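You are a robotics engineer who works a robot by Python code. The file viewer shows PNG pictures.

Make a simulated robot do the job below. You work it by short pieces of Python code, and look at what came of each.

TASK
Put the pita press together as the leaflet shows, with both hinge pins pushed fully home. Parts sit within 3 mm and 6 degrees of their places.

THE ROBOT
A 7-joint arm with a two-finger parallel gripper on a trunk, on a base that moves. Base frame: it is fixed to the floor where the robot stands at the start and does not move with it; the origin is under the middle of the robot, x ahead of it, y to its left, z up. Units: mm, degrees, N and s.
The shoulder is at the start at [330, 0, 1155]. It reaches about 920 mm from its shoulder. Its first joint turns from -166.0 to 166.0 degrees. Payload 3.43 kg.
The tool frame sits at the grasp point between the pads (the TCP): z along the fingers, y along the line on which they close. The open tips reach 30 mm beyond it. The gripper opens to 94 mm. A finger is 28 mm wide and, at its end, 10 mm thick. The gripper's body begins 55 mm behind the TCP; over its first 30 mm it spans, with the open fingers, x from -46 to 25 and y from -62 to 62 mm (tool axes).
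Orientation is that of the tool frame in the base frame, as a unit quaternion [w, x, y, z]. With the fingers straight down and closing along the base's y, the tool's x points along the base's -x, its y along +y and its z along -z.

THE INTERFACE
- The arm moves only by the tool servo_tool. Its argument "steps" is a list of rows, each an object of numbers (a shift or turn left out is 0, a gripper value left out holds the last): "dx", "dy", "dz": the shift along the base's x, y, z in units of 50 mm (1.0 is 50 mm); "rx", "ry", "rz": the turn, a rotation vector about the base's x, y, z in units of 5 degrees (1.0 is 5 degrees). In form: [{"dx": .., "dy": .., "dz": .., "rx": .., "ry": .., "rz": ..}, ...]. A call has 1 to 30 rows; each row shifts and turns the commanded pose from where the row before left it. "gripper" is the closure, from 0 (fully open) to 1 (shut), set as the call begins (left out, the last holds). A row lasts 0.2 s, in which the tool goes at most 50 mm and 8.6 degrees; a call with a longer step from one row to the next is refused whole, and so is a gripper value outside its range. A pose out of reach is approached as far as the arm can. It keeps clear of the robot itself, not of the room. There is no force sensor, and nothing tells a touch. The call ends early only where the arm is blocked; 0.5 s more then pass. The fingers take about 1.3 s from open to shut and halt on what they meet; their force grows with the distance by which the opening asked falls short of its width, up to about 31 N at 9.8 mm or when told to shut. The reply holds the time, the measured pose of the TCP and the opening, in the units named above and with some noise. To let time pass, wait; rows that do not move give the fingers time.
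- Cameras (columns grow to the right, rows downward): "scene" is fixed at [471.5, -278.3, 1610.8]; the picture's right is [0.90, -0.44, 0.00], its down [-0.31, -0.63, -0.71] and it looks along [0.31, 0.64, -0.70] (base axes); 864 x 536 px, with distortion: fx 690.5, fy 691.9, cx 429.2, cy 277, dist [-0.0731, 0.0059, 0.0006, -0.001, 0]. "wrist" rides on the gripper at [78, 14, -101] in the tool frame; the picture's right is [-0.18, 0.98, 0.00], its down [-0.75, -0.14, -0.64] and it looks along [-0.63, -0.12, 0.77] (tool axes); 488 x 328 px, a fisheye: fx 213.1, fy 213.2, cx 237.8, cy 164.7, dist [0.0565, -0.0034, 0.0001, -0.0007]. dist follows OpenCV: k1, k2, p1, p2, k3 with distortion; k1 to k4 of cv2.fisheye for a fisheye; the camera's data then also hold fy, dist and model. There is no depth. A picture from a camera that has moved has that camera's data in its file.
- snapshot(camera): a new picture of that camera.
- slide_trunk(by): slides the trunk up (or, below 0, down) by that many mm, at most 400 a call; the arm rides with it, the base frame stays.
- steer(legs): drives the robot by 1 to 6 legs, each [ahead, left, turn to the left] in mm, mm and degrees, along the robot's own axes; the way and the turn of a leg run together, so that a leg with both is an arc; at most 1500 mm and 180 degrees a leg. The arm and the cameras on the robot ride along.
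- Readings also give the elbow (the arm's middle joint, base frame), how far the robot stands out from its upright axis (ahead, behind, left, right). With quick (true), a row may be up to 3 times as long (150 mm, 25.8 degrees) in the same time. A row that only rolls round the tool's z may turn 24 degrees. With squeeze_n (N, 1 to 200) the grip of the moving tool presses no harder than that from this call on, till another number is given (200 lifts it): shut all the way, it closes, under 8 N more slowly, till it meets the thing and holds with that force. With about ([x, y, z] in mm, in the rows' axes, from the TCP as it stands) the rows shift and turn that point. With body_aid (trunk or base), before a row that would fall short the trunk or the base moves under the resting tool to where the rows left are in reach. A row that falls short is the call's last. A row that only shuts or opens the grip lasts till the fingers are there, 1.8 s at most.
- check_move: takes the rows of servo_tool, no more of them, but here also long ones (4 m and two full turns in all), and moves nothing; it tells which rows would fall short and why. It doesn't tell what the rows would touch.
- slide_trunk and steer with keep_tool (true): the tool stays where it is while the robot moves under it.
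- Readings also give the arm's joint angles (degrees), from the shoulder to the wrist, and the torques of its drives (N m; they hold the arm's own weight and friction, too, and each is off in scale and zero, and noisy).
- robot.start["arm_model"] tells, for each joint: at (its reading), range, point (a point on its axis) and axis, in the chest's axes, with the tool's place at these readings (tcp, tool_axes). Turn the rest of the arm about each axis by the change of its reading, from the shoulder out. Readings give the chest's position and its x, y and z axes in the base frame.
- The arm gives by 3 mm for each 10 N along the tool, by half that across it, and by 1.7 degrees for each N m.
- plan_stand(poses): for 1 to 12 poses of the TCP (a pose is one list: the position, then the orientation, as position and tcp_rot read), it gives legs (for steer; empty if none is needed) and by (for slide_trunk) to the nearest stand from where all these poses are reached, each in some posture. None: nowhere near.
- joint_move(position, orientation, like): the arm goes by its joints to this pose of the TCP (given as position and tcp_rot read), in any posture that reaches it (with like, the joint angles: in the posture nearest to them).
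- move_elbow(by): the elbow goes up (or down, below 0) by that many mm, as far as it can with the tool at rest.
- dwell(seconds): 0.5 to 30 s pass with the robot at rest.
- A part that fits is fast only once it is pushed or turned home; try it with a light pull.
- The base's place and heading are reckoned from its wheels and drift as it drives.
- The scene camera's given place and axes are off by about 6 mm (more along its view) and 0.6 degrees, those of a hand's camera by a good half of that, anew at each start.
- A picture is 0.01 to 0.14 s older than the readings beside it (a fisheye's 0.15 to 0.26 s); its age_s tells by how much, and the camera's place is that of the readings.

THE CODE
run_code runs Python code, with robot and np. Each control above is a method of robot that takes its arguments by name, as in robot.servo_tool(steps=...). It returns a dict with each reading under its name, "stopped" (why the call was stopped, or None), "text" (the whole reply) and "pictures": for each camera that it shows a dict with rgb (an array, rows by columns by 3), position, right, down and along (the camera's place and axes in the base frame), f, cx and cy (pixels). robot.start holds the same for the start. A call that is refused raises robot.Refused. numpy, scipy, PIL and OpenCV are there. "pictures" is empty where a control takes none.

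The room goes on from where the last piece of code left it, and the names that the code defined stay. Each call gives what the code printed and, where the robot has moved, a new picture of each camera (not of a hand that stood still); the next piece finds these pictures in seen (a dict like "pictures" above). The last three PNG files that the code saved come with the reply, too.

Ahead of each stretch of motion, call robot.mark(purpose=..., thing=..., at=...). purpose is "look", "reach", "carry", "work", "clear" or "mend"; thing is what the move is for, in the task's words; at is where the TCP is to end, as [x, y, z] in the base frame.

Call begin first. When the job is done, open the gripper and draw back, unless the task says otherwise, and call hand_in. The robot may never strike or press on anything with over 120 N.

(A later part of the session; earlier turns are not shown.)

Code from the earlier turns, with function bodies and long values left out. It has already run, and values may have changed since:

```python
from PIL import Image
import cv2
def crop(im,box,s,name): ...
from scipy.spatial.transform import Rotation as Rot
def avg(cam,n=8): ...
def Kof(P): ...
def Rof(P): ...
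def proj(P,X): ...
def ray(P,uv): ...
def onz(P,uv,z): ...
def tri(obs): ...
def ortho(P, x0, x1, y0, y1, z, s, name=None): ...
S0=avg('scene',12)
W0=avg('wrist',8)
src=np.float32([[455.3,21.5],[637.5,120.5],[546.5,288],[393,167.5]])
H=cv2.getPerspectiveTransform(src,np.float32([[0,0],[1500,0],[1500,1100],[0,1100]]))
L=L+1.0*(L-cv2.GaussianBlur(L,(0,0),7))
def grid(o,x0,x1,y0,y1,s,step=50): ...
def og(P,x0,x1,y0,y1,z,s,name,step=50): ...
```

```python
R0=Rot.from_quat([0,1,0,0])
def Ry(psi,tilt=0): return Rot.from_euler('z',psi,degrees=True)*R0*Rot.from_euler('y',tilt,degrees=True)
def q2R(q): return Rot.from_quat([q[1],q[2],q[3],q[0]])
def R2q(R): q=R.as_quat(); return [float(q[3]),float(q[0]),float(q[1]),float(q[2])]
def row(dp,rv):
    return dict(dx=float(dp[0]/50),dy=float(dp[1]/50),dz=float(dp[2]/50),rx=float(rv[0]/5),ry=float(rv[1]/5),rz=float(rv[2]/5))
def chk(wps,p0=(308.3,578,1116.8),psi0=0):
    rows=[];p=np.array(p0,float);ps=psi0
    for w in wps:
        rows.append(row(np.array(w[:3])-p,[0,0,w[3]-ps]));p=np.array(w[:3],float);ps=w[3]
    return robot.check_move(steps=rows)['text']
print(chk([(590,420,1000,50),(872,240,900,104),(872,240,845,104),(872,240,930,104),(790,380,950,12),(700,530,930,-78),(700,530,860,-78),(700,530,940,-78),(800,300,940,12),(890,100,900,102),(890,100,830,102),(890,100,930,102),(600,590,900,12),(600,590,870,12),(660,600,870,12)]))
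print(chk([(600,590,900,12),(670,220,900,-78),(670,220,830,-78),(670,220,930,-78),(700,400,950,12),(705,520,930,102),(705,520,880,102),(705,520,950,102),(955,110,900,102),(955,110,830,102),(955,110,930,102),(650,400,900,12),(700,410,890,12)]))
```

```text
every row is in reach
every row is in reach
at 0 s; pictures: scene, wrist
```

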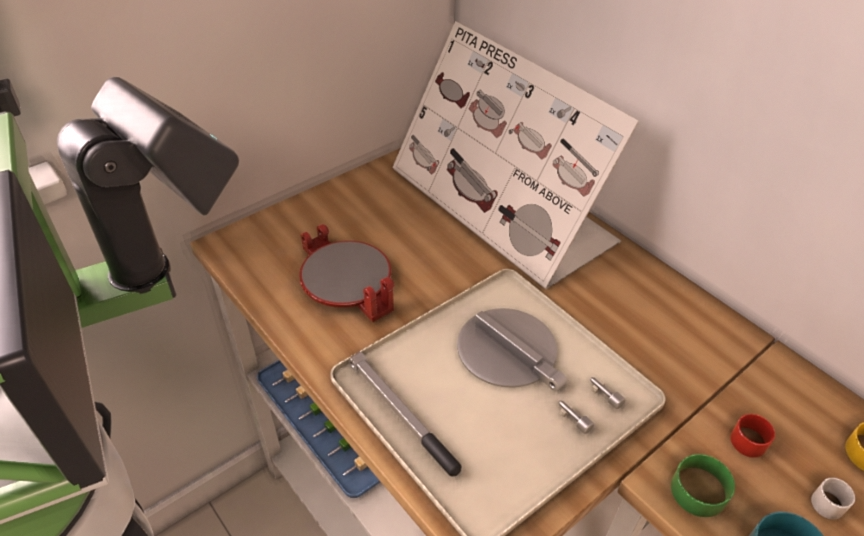

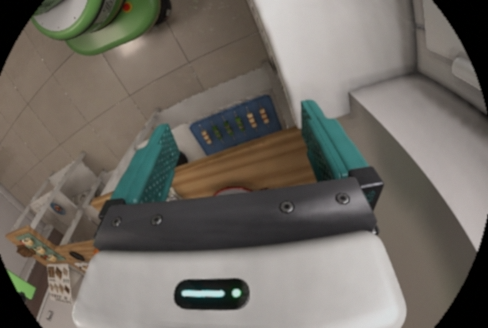

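```python
from scipy.spatial.transform import Slerp
from scipy.ndimage import gaussian_filter1d
ST={'p':np.array(robot.start['position'],float),'R':q2R(robot.start['tcp_rot']),'psi':0.0,'tilt':0.0,'last':robot.start}
# hand camera in tool frame (from start data)
Wp=robot.start['pictures']['wrist']; Rt=q2R(robot.start['tcp_rot']).as_matrix()
CAMp=Rt.T@(Wp['position']-ST['p']); CAMR=Rof(Wp)@Rt
print(CAMp,CAMR)
def camat(p,R):
    P={k:Wp[k] for k in('f','fy','cx','cy','dist','model')};M=R.as_matrix();P['position']=np.array(p)+M@CAMp;C=CAMR@M.T
    P['right'],P['down'],P['along']=C;return P
def plan(wps,v=40,w=8.0,rnd=25,ease=2.0):
    # wps: (x,y,z,psi[,tilt]); v mm/row, w deg/row
    A=[np.r_[ST['p'],ST['psi'],ST['tilt']]]+[np.r_[np.array(a,float),np.zeros(5-len(a))] for a in wps]
    D=[A[0]]
    for a,b in zip(A[:-1],A[1:]):
        T=max(np.linalg.norm((b-a)[:3])/v,np.linalg.norm((b-a)[3:])/w,1e-3);n=max(1,int(np.ceil(T*40)))
        D+=[a+(b-a)*(i+1)/n for i in range(n)]
    D=np.array(D);k=max(1,int(ease*40))
    Dp=np.r_[np.repeat(D[:1],k,0),D,np.repeat(D[-1:],k,0)]
    ker=np.ones(k)/k
    F=np.stack([np.convolve(Dp[:,j],ker,'valid') for j in range(5)],1)
    n=max(1,int(np.ceil((len(F)-1)/40-1e-6)));t=np.linspace(0,len(F)-1,n+1)
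    Q=np.stack([np.interp(t,np.arange(len(F)),F[:,j]) for j in range(5)],1)
    rows=[]
    for a,b in zip(Q[:-1],Q[1:]):
        rows.append(row((b-a)[:3],(Ry(b[3],b[4])*Ry(a[3],a[4]).inv()).as_rotvec(degrees=True)))
    return rows,Q
def rep(r):
    R=q2R(r['tcp_rot']);e=(R*Ry(ST['psi'],ST['tilt']).inv()).as_rotvec(degrees=True)
    print('t',r['t'],'stop',r['stopped'],'pos',r['position'],'err',np.array(r['position'])-ST['p'],'roterr',e,'w',r['width']);print('  q',r['joint angles'],'tq',r['joint torques'],'elbow',r['elbow'],'chest',r['chest position'],r['robot x, y, heading'])
def go(wps,grip=None,sq=None,**k):
    rows,Q=plan(wps,**k);assert len(rows)<=60,len(rows)
    for i in range(0,len(rows),30):
        kw={}
        if grip is not None: kw['gripper']=float(grip)
        if sq is not None: kw['squeeze_n']=sq
        r=robot.servo_tool(steps=rows[i:i+30],**kw)
        q=Q[min(i+30,len(rows))];ST['p']=q[:3].copy();ST['psi']=q[3];ST['tilt']=q[4];ST['last']=r
        if r['stopped']: break
    rep(r);return r
def gw(wd): return 1-wd/94.
def box(c,h):
    return np.array([[c[0]+i*h[0],c[1]+j*h[1],c[2]+k*h[2]] for i in(-1,1) for j in(-1,1) for k in(-1,1)],float)
def sim(p,psi,wd,pts):
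    R=Ry(psi);P=camat(p,R);o=np.full((328,488,3),200,np.uint8)
    for a in pts:
        for u in proj(P,a): cv2.circle(o,tuple(int(x) for x in u),1,(200,0,0),-1)
    for b in (box((0,wd/2+6,-12),(14,6,42)),box((0,-wd/2-6,-12),(14,6,42)),box((-10,0,-70),(35,62,15))):
        h=cv2.convexHull(proj(P,R.apply(b)+p).astype(np.int32));cv2.polylines(o,[h],True,(0,100,100),1)
    return o
a=np.radians(12);U=np.array([np.cos(a),np.sin(a),0]);V=np.array([-np.sin(a),np.cos(a),0]);Z=np.array([0,0,1.])
print(onz(S0,[(346,272)],822),onz(S0,[(508,346)],810))
bc=onz(S0,[(346,272)],822)[0];lc=onz(S0,[(508,346)],810)[0]
th=np.linspace(0,2*np.pi,60);circ=np.c_[np.cos(th),np.sin(th),0*th]
def loc(c,b): return c+b@np.array([U,V,Z])
pts=[bc+74*circ,loc(bc,box((0,95,10),(22,12,25))),loc(bc,box((0,-95,20),(22,12,35))),lc+75*circ,loc(lc,box((0,-95,15),(11,11,11)))]
ims=[sim(np.array(c[:3]),c[3],45,pts) for c in [(660,470,960,20),(685,490,940,15),(640,430,990,35),(872,240,900,104)]]
Image.fromarray(np.vstack([np.hstack(ims[:2]),np.hstack(ims[2:])])).save('sim.png')
```

```text
[  76.9   15.7 -101.2] [[-0.19  0.98 -0.  ]
 [-0.75 -0.14 -0.64]
 [-0.63 -0.12  0.77]]
[[706.18 513.48 822.  ]] [[870.9  269.05 810.  ]]
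at 0 s; pictures: sim.png
```

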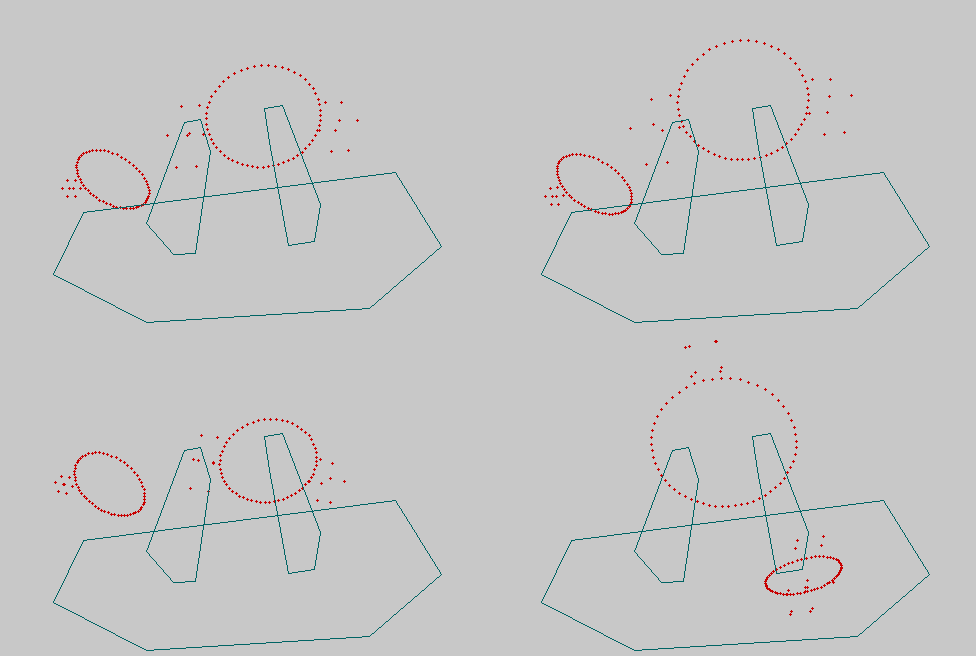

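```python
robot.mark(purpose="reach",thing="lid (upper plate) of the pita press",at=[872,245,845])
r=go([(690,497,948,15)],grip=gw(42))
def shot(cam,n=6):
    P=avg(cam,n);P['tcp']=np.array(ST['last']['position']);P['cmd']=(ST['p'].copy(),ST['psi'],ST['tilt']);P['width']=ST['last']['width'];return P
W1=shot('wrist');S1=shot('scene')
print({k:v for k,v in W1.items() if k in('position','right','down','along')}); print(camat(ST['p'],Ry(ST['psi'])))
crop(W1['rgb'],(0,0,488,250),3.2,'w.png')
```

```text
t 3.2 stop None pos [691.5, 498.4, 949.1] err [1.5 1.4 1.1] roterr [0.08 0.24 0.17] w 42.4
  q [-86.3, 82.9, 76.3, 59.6, -76.7, -98.2, 13.2] tq [-1.99, 21.63, -12.67, -0.34, -1.03, 0.18, 0.32] elbow [391.3, 365.1, 1116.5] chest [329.8, -0.1, 1153.3] [0.4, 3.2, -0.3]
{'position': array([ 612.8,  490. , 1049. ]), 'right': array([-0.08,  1.  , -0.  ]), 'down': array([0.77, 0.06, 0.64]), 'along': array([ 0.64,  0.05, -0.77])}
{'f': 213.1, 'fy': 213.2, 'cx': 237.8, 'cy': 164.7, 'dist': array([ 0.06, -0.  ,  0.  , -0.  ]), 'model': 'fisheye', 'position': array([ 611.66,  492.26, 1049.2 ]), 'right': array([-0.08,  1.  ,  0.  ]), 'down': array([0.76, 0.06, 0.64]), 'along': array([ 0.64,  0.05, -0.77])}
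at 3 s; pictures: scene, wrist, w.png
```

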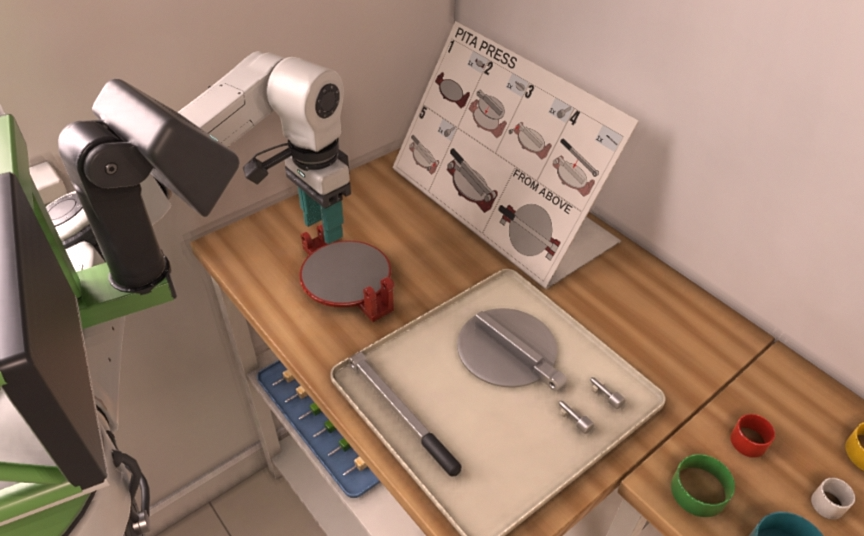

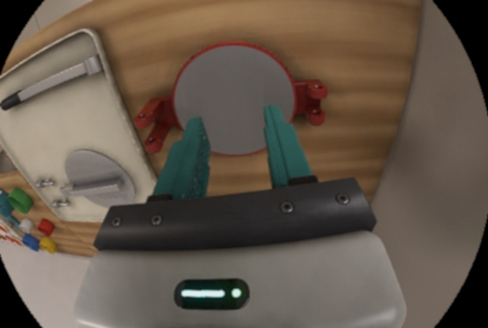

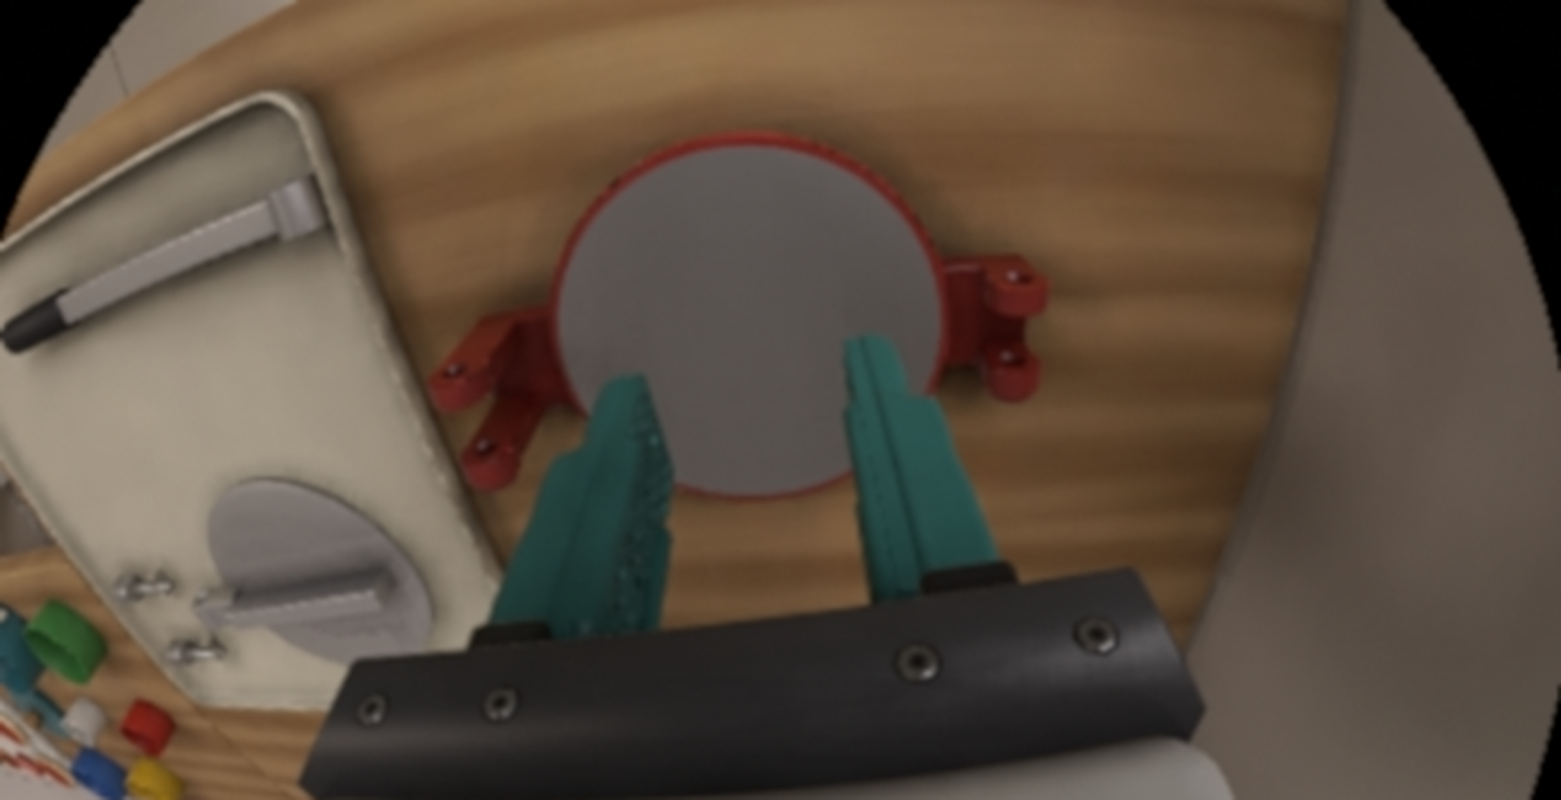

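```python
def avg(cam,n=8):
    acc=[];ps=[]
    for i in range(n):
        r=robot.snapshot(camera=cam); P=dict(r['pictures'][cam]); acc.append(P['rgb'].astype(np.float32)); ps.append(np.r_[P['position'],P['right'],P['down'],P['along']])
    ps=np.array(ps);m=ps.mean(0);P['sd']=ps.std(0)
    P['position'],P['right'],P['down'],P['along']=m[:3],m[3:6],m[6:9],m[9:]
    P['f32']=np.mean(acc,0);P['rgb']=np.clip(P['f32']+.5,0,255).astype(np.uint8)
    return P
W1=shot('wrist',10);print(W1['position'],W1['sd']*np.r_[1,1,1,[57.3]*9])
def zoom(P,box,s,name=None,gain=1.0,lines=None,pts=None,tick=10,gam=1.0):
    x0,y0,x1,y1=box;w=int((x1-x0)*s);h=int((y1-y0)*s)
    M=np.float32([[1/s,0,x0],[0,1/s,y0]])
    o=cv2.warpAffine(P['f32'] if 'f32' in P else P['rgb'].astype(np.float32),M,(w,h),flags=cv2.INTER_CUBIC|cv2.WARP_INVERSE_MAP)
    o=np.clip(255*np.clip(o*gain/255,0,1)**gam,0,255).astype(np.uint8)
    for x in range(int(np.ceil(x0/tick))*tick,int(x1),tick):
        c=int((x-x0)*s);cv2.line(o,(c,0),(c,8),(255,255,0),1);cv2.putText(o,str(x),(c-12,20),0,0.4,(255,255,0),1)
    for y in range(int(np.ceil(y0/tick))*tick,int(y1),tick):
        c=int((y-y0)*s);cv2.line(o,(0,c),(8,c),(255,255,0),1);cv2.putText(o,str(y),(10,c+4),0,0.4,(255,255,0),1)
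    for L in lines or []:
        cv2.polylines(o,[np.round((np.array(L)-[x0,y0])*s*8).astype(np.int32)],False,(0,255,0),1,cv2.LINE_AA,3)
    for u in (pts if pts is not None else []):
        cv2.circle(o,tuple(np.round((np.array(u)-[x0,y0])*s).astype(int).tolist()),2,(0,255,255),-1)
    if name: Image.fromarray(o).save(name)
    return o
Image.fromarray(np.hstack([zoom(W1,(128,88,188,160),12,gain=1.7),zoom(W1,(280,66,340,138),12,gain=1.7)])).save('a.png')
Image.fromarray(np.hstack([zoom(S0,(295,215,345,275),14,gain=1.5),zoom(S0,(352,268,402,328),14,gain=1.5)])).save('b.png')
```

```text
[ 612.8  490.  1049. ] [0. 0. 0. 0. 0. 0. 0. 0. 0. 0. 0. 0.]
at 3 s; pictures: a.png, b.png
```

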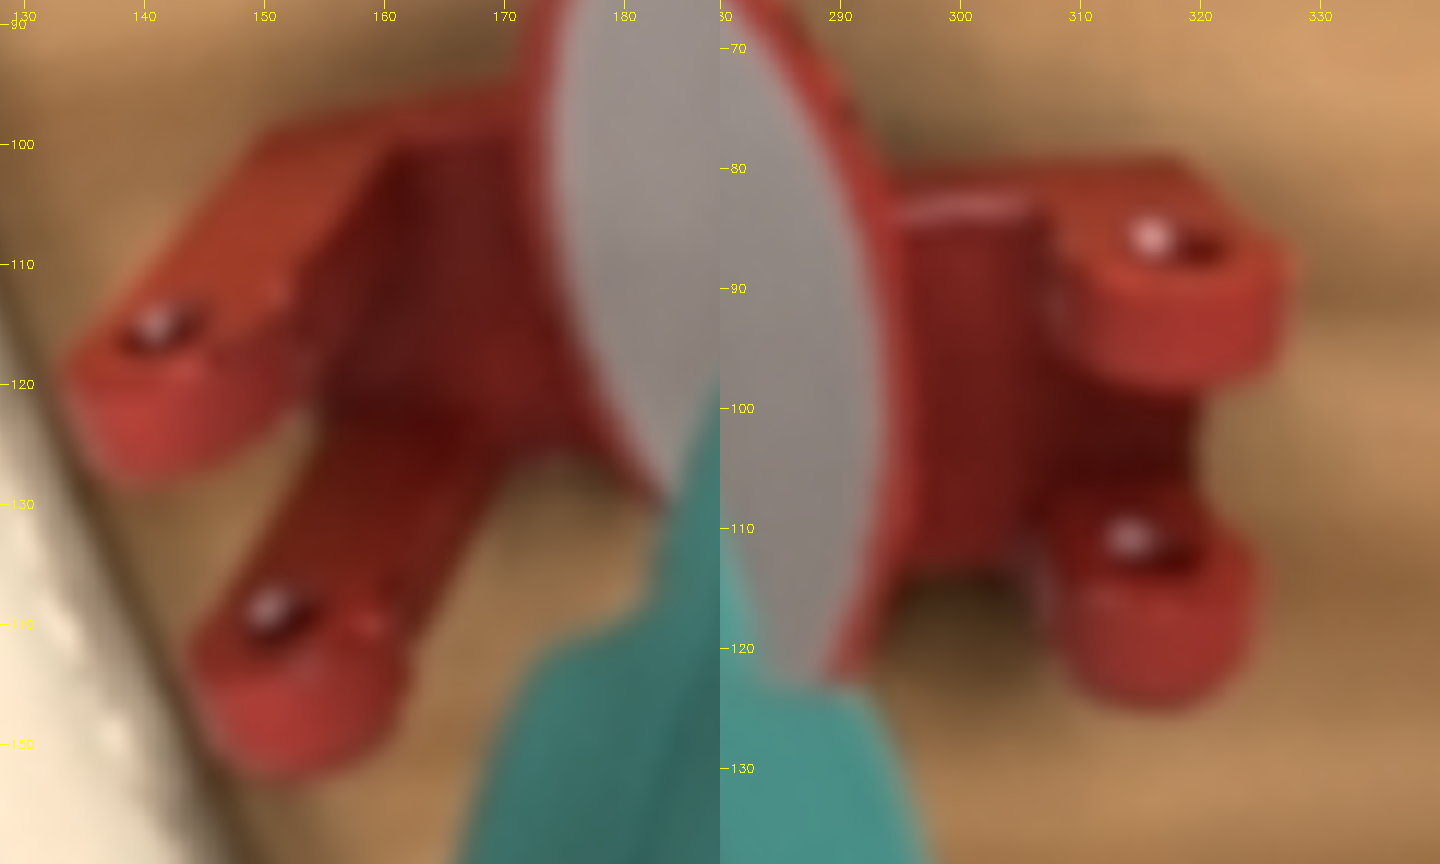

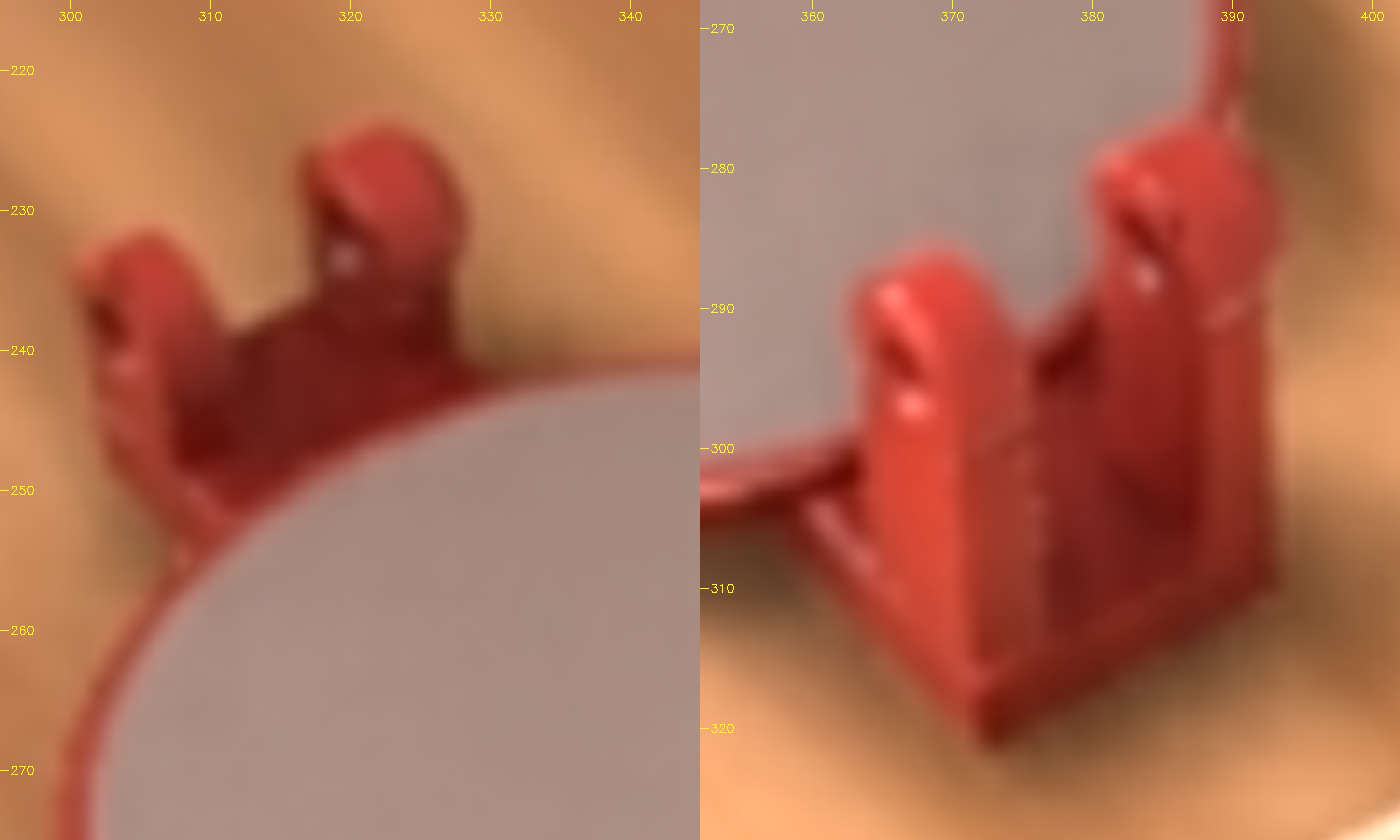

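```python
H={'sn':((303.3,239),(318,86.2)),'sf':((319.3,231.6),(316.3,111.5)),'tn':((366.8,294.8),(141.3,115.3)),'tf':((383.5,285.6),(150.9,139.2)),'tc':((372.5,321.3),(150,99))}
for k,(a,b) in H.items(): print(k,tri([(S0,a),(W1,b)]))
Image.fromarray(np.hstack([zoom(W1,(25,140,145,215),10,gain=1.4)])).save('a.png')
zoom(S0,(452,300,632,440),8,'b.png',gain=1.2)
```

```text
sn (array([659.36, 562.2 , 876.27]), [array([ 1.9, -1.2]), array([ 0.4, -4.2])])
sf (array([686.03, 567.39, 876.21]), [array([ 0.4, -0.4]), array([-0.1, -1.1])])
tn (array([702.95, 404.25, 872.72]), [array([ 0.8, -0.7]), array([-0.2, -1.6])])
tf (array([731.44, 410.07, 873.08]), [array([ 0.1, -0.1]), array([-0. , -0.3])])
tc (array([706.02, 394.68, 822.78]), [array([ 1.4, -1.1]), array([-0.2, -2.3])])
at 3 s; pictures: a.png, b.png
```

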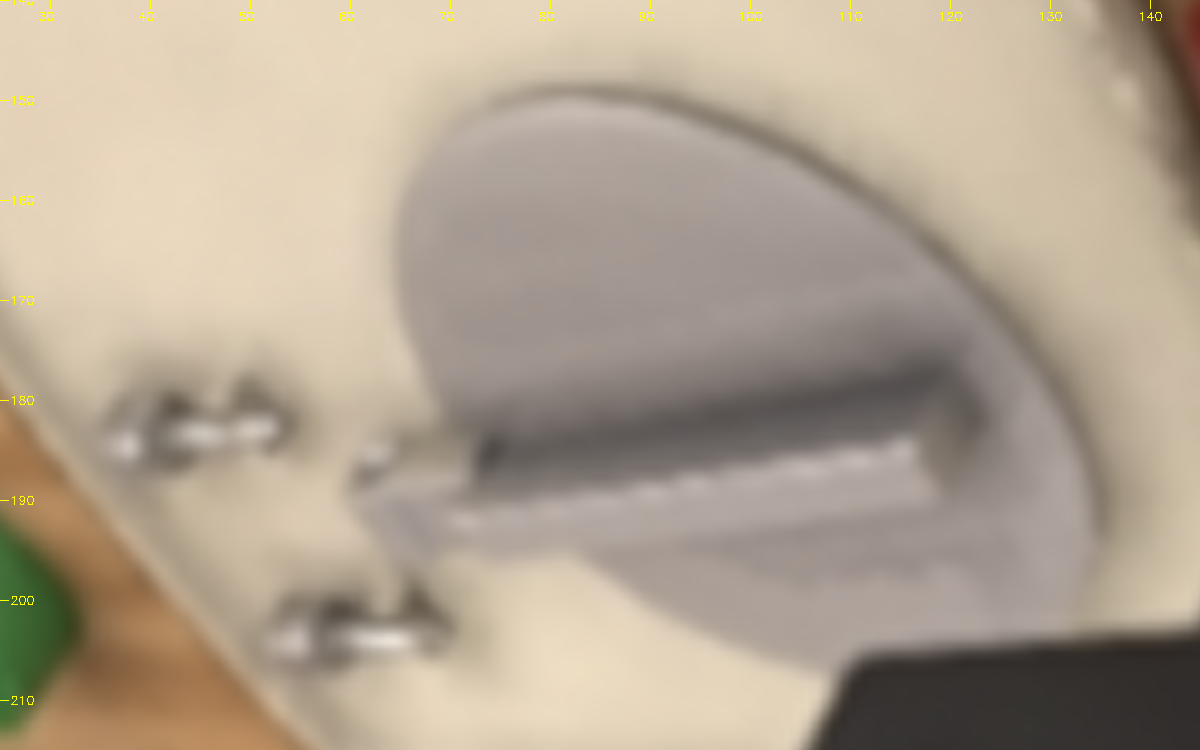

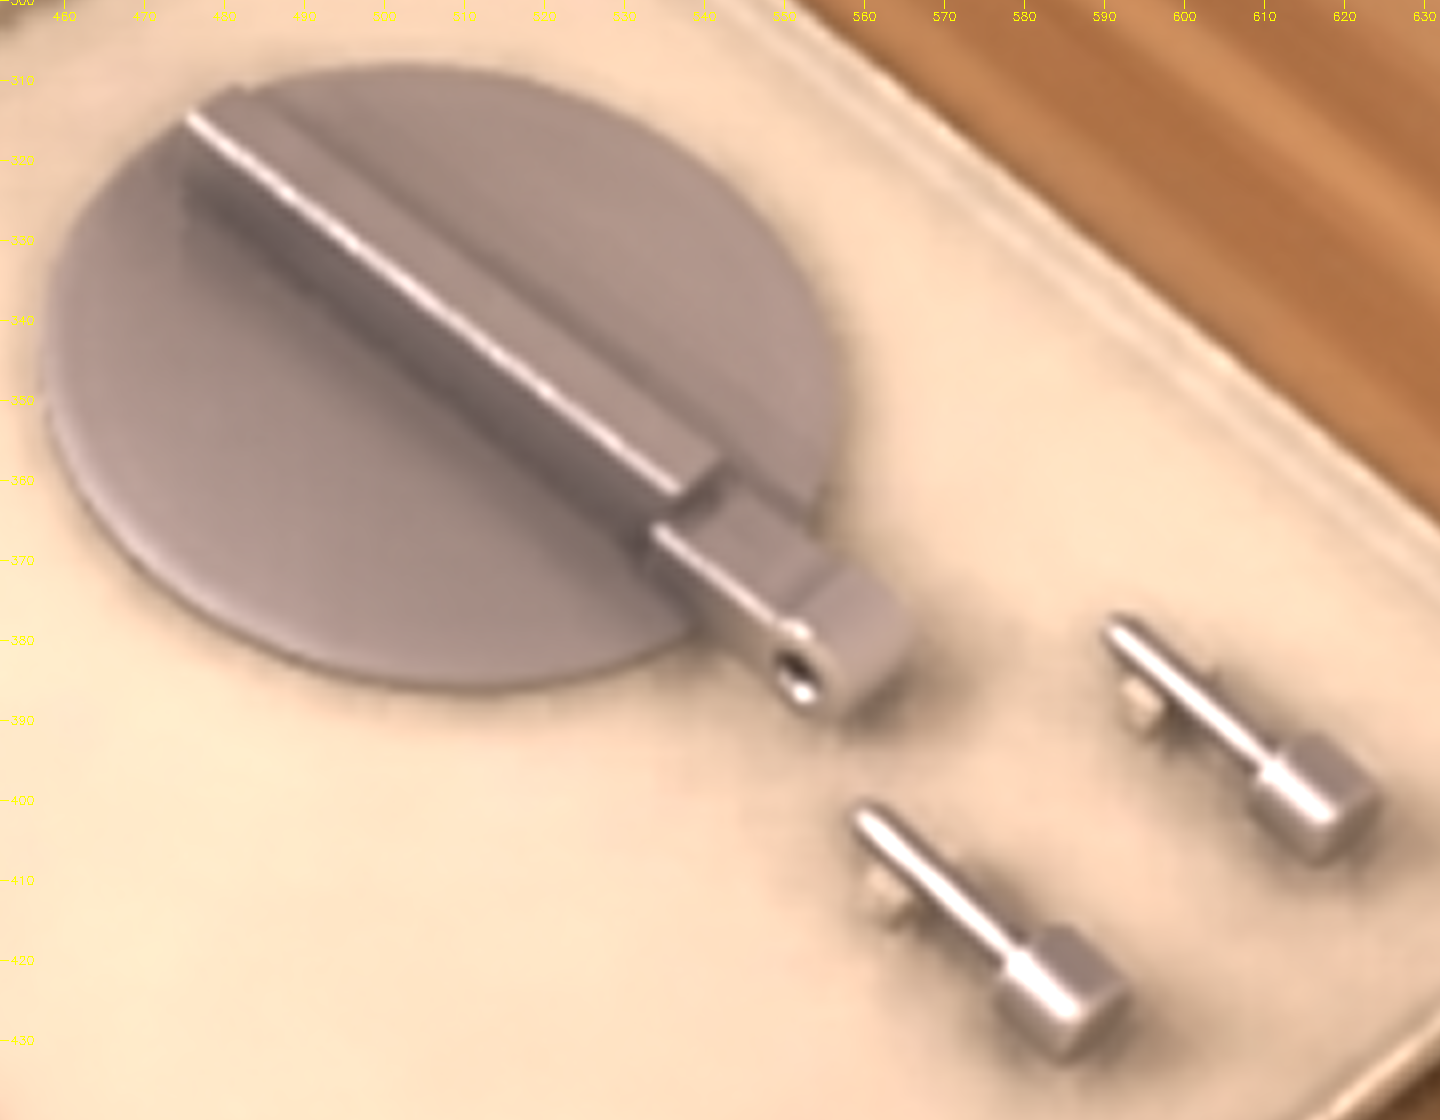

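```python
a=grid(ortho(S0,480,1050,50,800,810,1.5),480,1050,50,800,1.5);b=grid(ortho(W1,480,1050,50,800,810,1.5),480,1050,50,800,1.5)
Image.fromarray(np.vstack([a,b])).save('a.png')
print(tri([(S0,(476,314.5)),(W1,(116,184.5))]),tri([(S0,(551.5,384.5)),(W1,(62.5,186))]),tri([(S0,(537,361.5)),(W1,(70,192))]))
```

```text
(array([841.36, 320.53, 841.42]), [array([-0.7,  1. ]), array([0.3, 1.2])]) (array([882.74, 172.03, 822.06]), [array([-0.6,  0.8]), array([0.2, 0.7])]) (array([877.63, 205.73, 838.39]), [array([-0.6,  0.9]), array([0.2, 0.8])])
at 3 s; pictures: a.png
```

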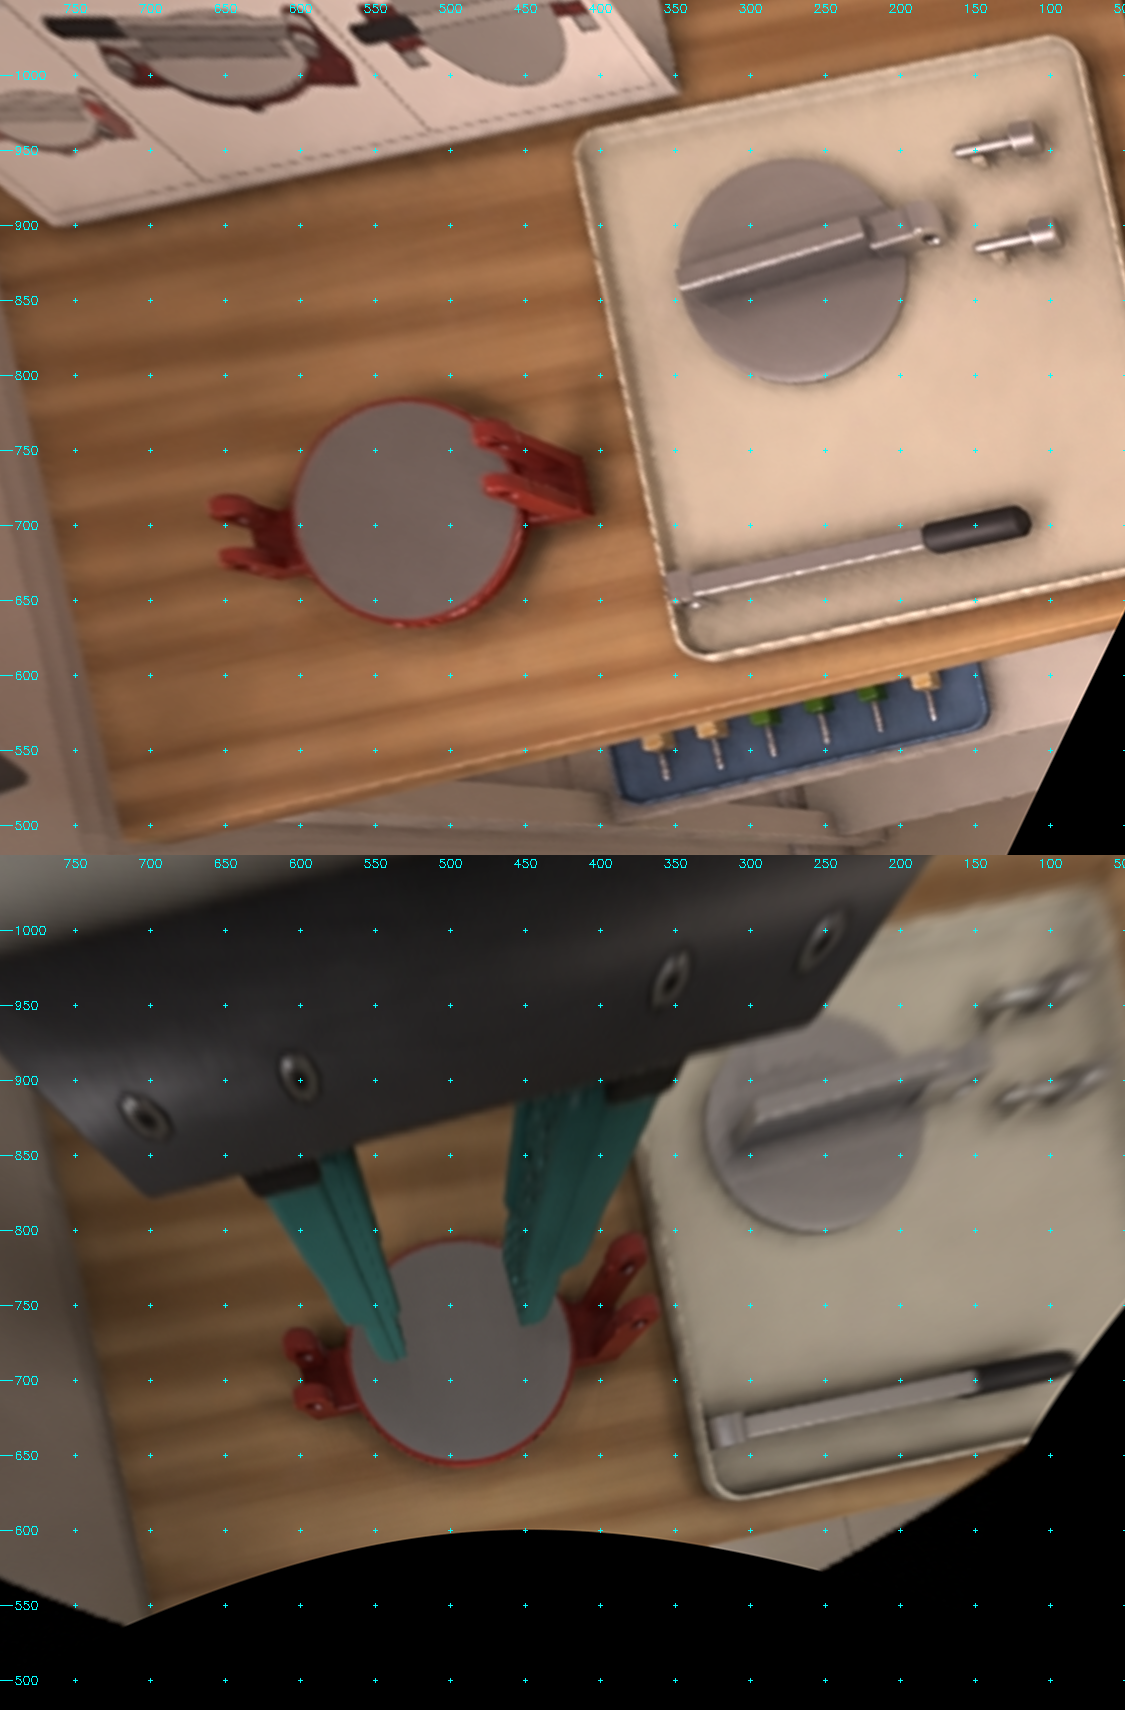

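```python
r=go([(790,360,940,65),(877,238,900,105)])
W2=shot('wrist',8);S2=shot('scene')
def tcpfromcam(P):
    R=Rof(P).T@CAMR   # tool axes in base
    return P['position']-R@np.array([78,14,-101.]),R
for W in (W1,W2):
    p,R=tcpfromcam(W);print(p,W['tcp'],W['cmd'][0],(Rot.from_matrix(R)*Ry(*W['cmd'][1:]).inv()).as_rotvec(degrees=True))
zoom(W2,(0,0,488,230),3.2,'w.png',gain=1.2,tick=20)
```

```text
t 6.6 stop None pos [877.1, 238.9, 900.5] err [0.1 0.9 0.5] roterr [0.05 0.25 0.11] w 42.4
  q [-57.4, 73.7, 70.4, 65.2, -66.7, -100.3, -108.0] tq [-2.12, 19.68, -12.35, 0.85, -0.96, 0.06, 0.33] elbow [552.7, 283.3, 1062.7] chest [330.3, 0.8, 1155.4] [0.4, 3.2, -0.3]
[691.35 496.73 947.68] [691.5 498.4 949.1] [690. 497. 948.] [-0.14  0.22  0.23]
[877.45 237.61 900.48] [877.1 238.9 900.5] [877. 238. 900.] [0.04 0.16 0.22]
at 7 s; pictures: scene, wrist, w.png
```

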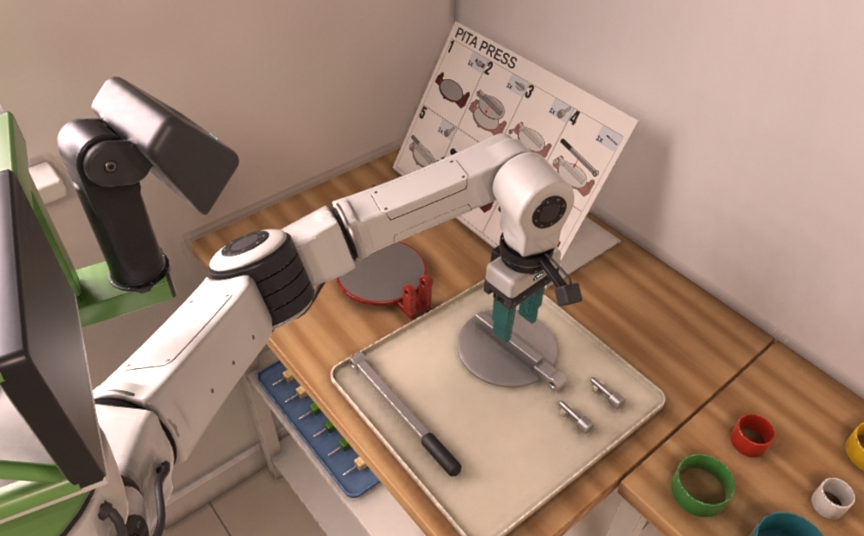

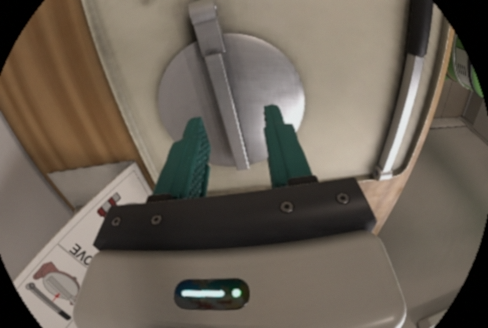

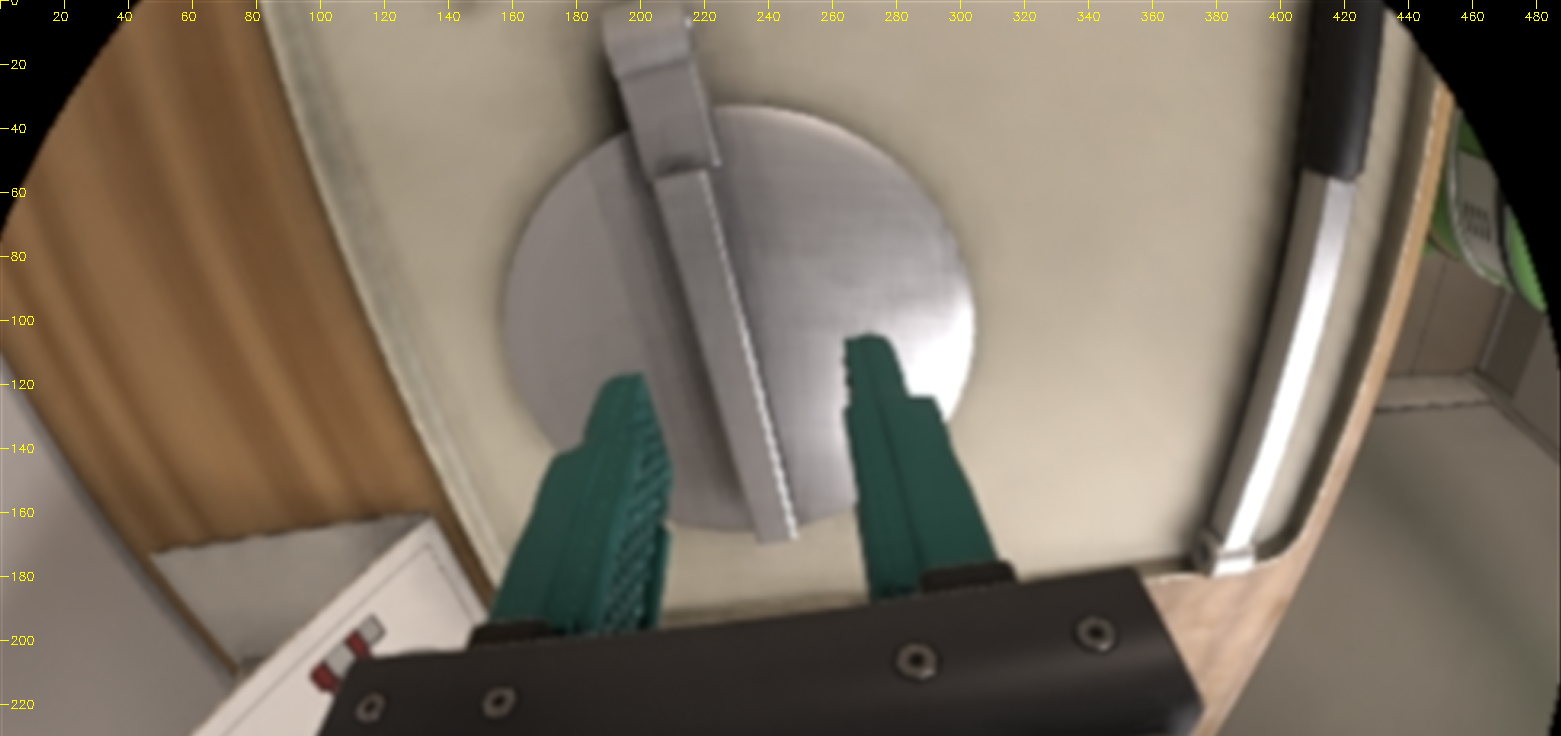

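```python
S2b=shot('scene',6)
Image.fromarray(np.vstack([zoom(S1,(280,210,470,340),6.5),zoom(S2b,(280,210,470,340),6.5)])).save('a.png')
d=np.abs(S2b['f32']-S1['f32']).sum(2);Image.fromarray(np.clip(d*3,0,255).astype(np.uint8)).save('d.png')
print(onz(S0,[(372.5,321.3)],800),onz(S0,[(411.5,320)],800))
```

```text
[[709.97 413.05 800.  ]] [[766.29 388.61 800.  ]]
at 7 s; pictures: a.png, d.png
```

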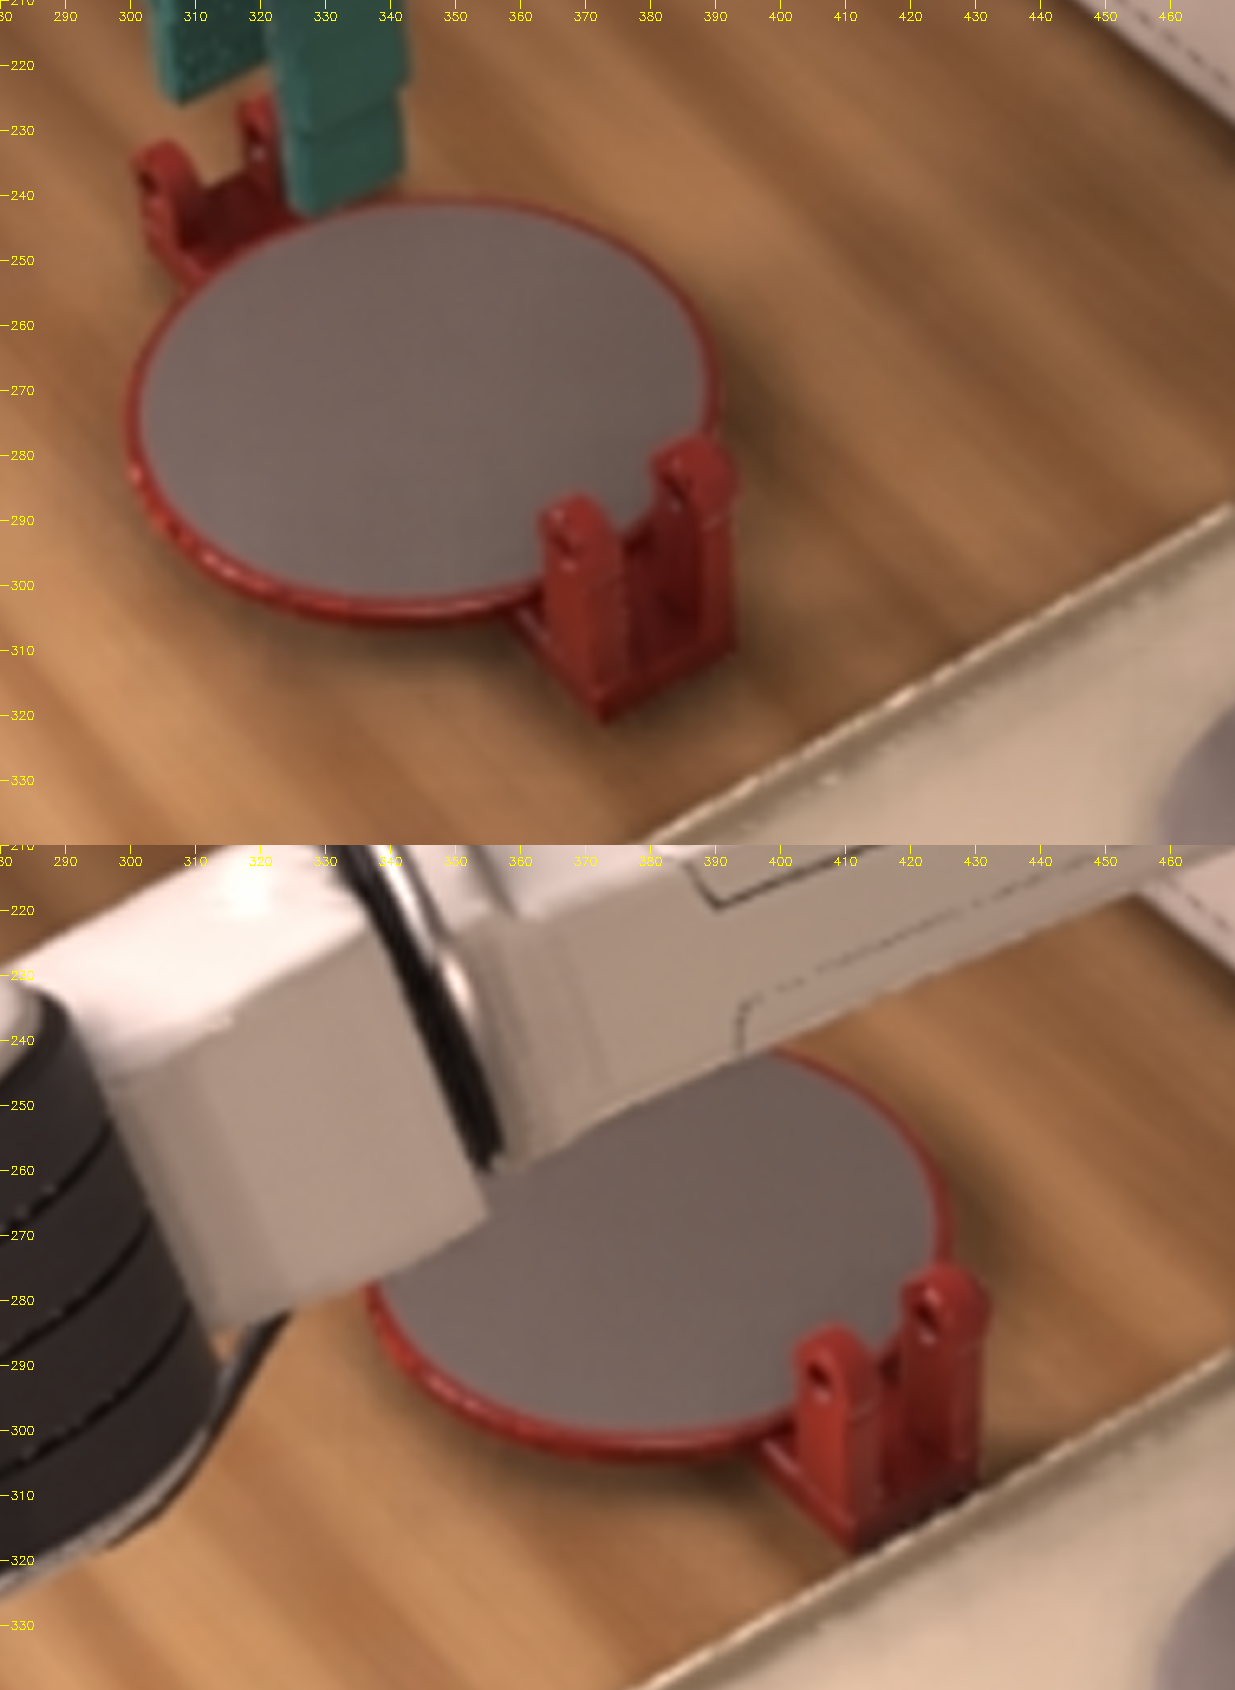

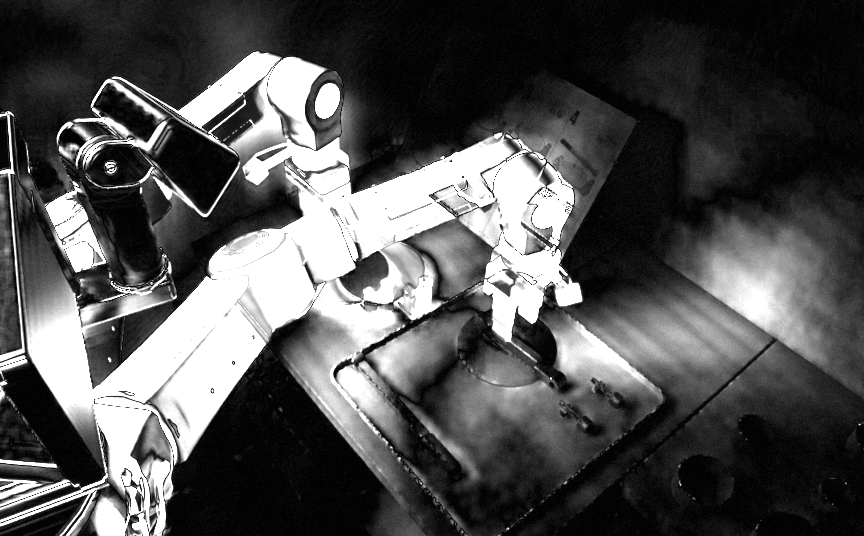

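```python
Image.fromarray(np.hstack([zoom(W2,(175,0,245,80),11,gain=1.3),zoom(W2,(215,110,285,190),11,gain=1.3)])).save('a.png')
Image.fromarray(np.vstack([zoom(W2,(140,95,330,205),8,gain=1.6),zoom(W0,(110,90,380,205),1520/270,gain=1.6)[:,:1520]])).save('b.png')
Image.fromarray(np.hstack([zoom(S2b,(480,260,560,355),10,gain=1.5),zoom(S1,(280,160,360,255),10,gain=1.5)])).save('c.png')
```

```text
at 7 s; pictures: a.png, b.png, c.png
```

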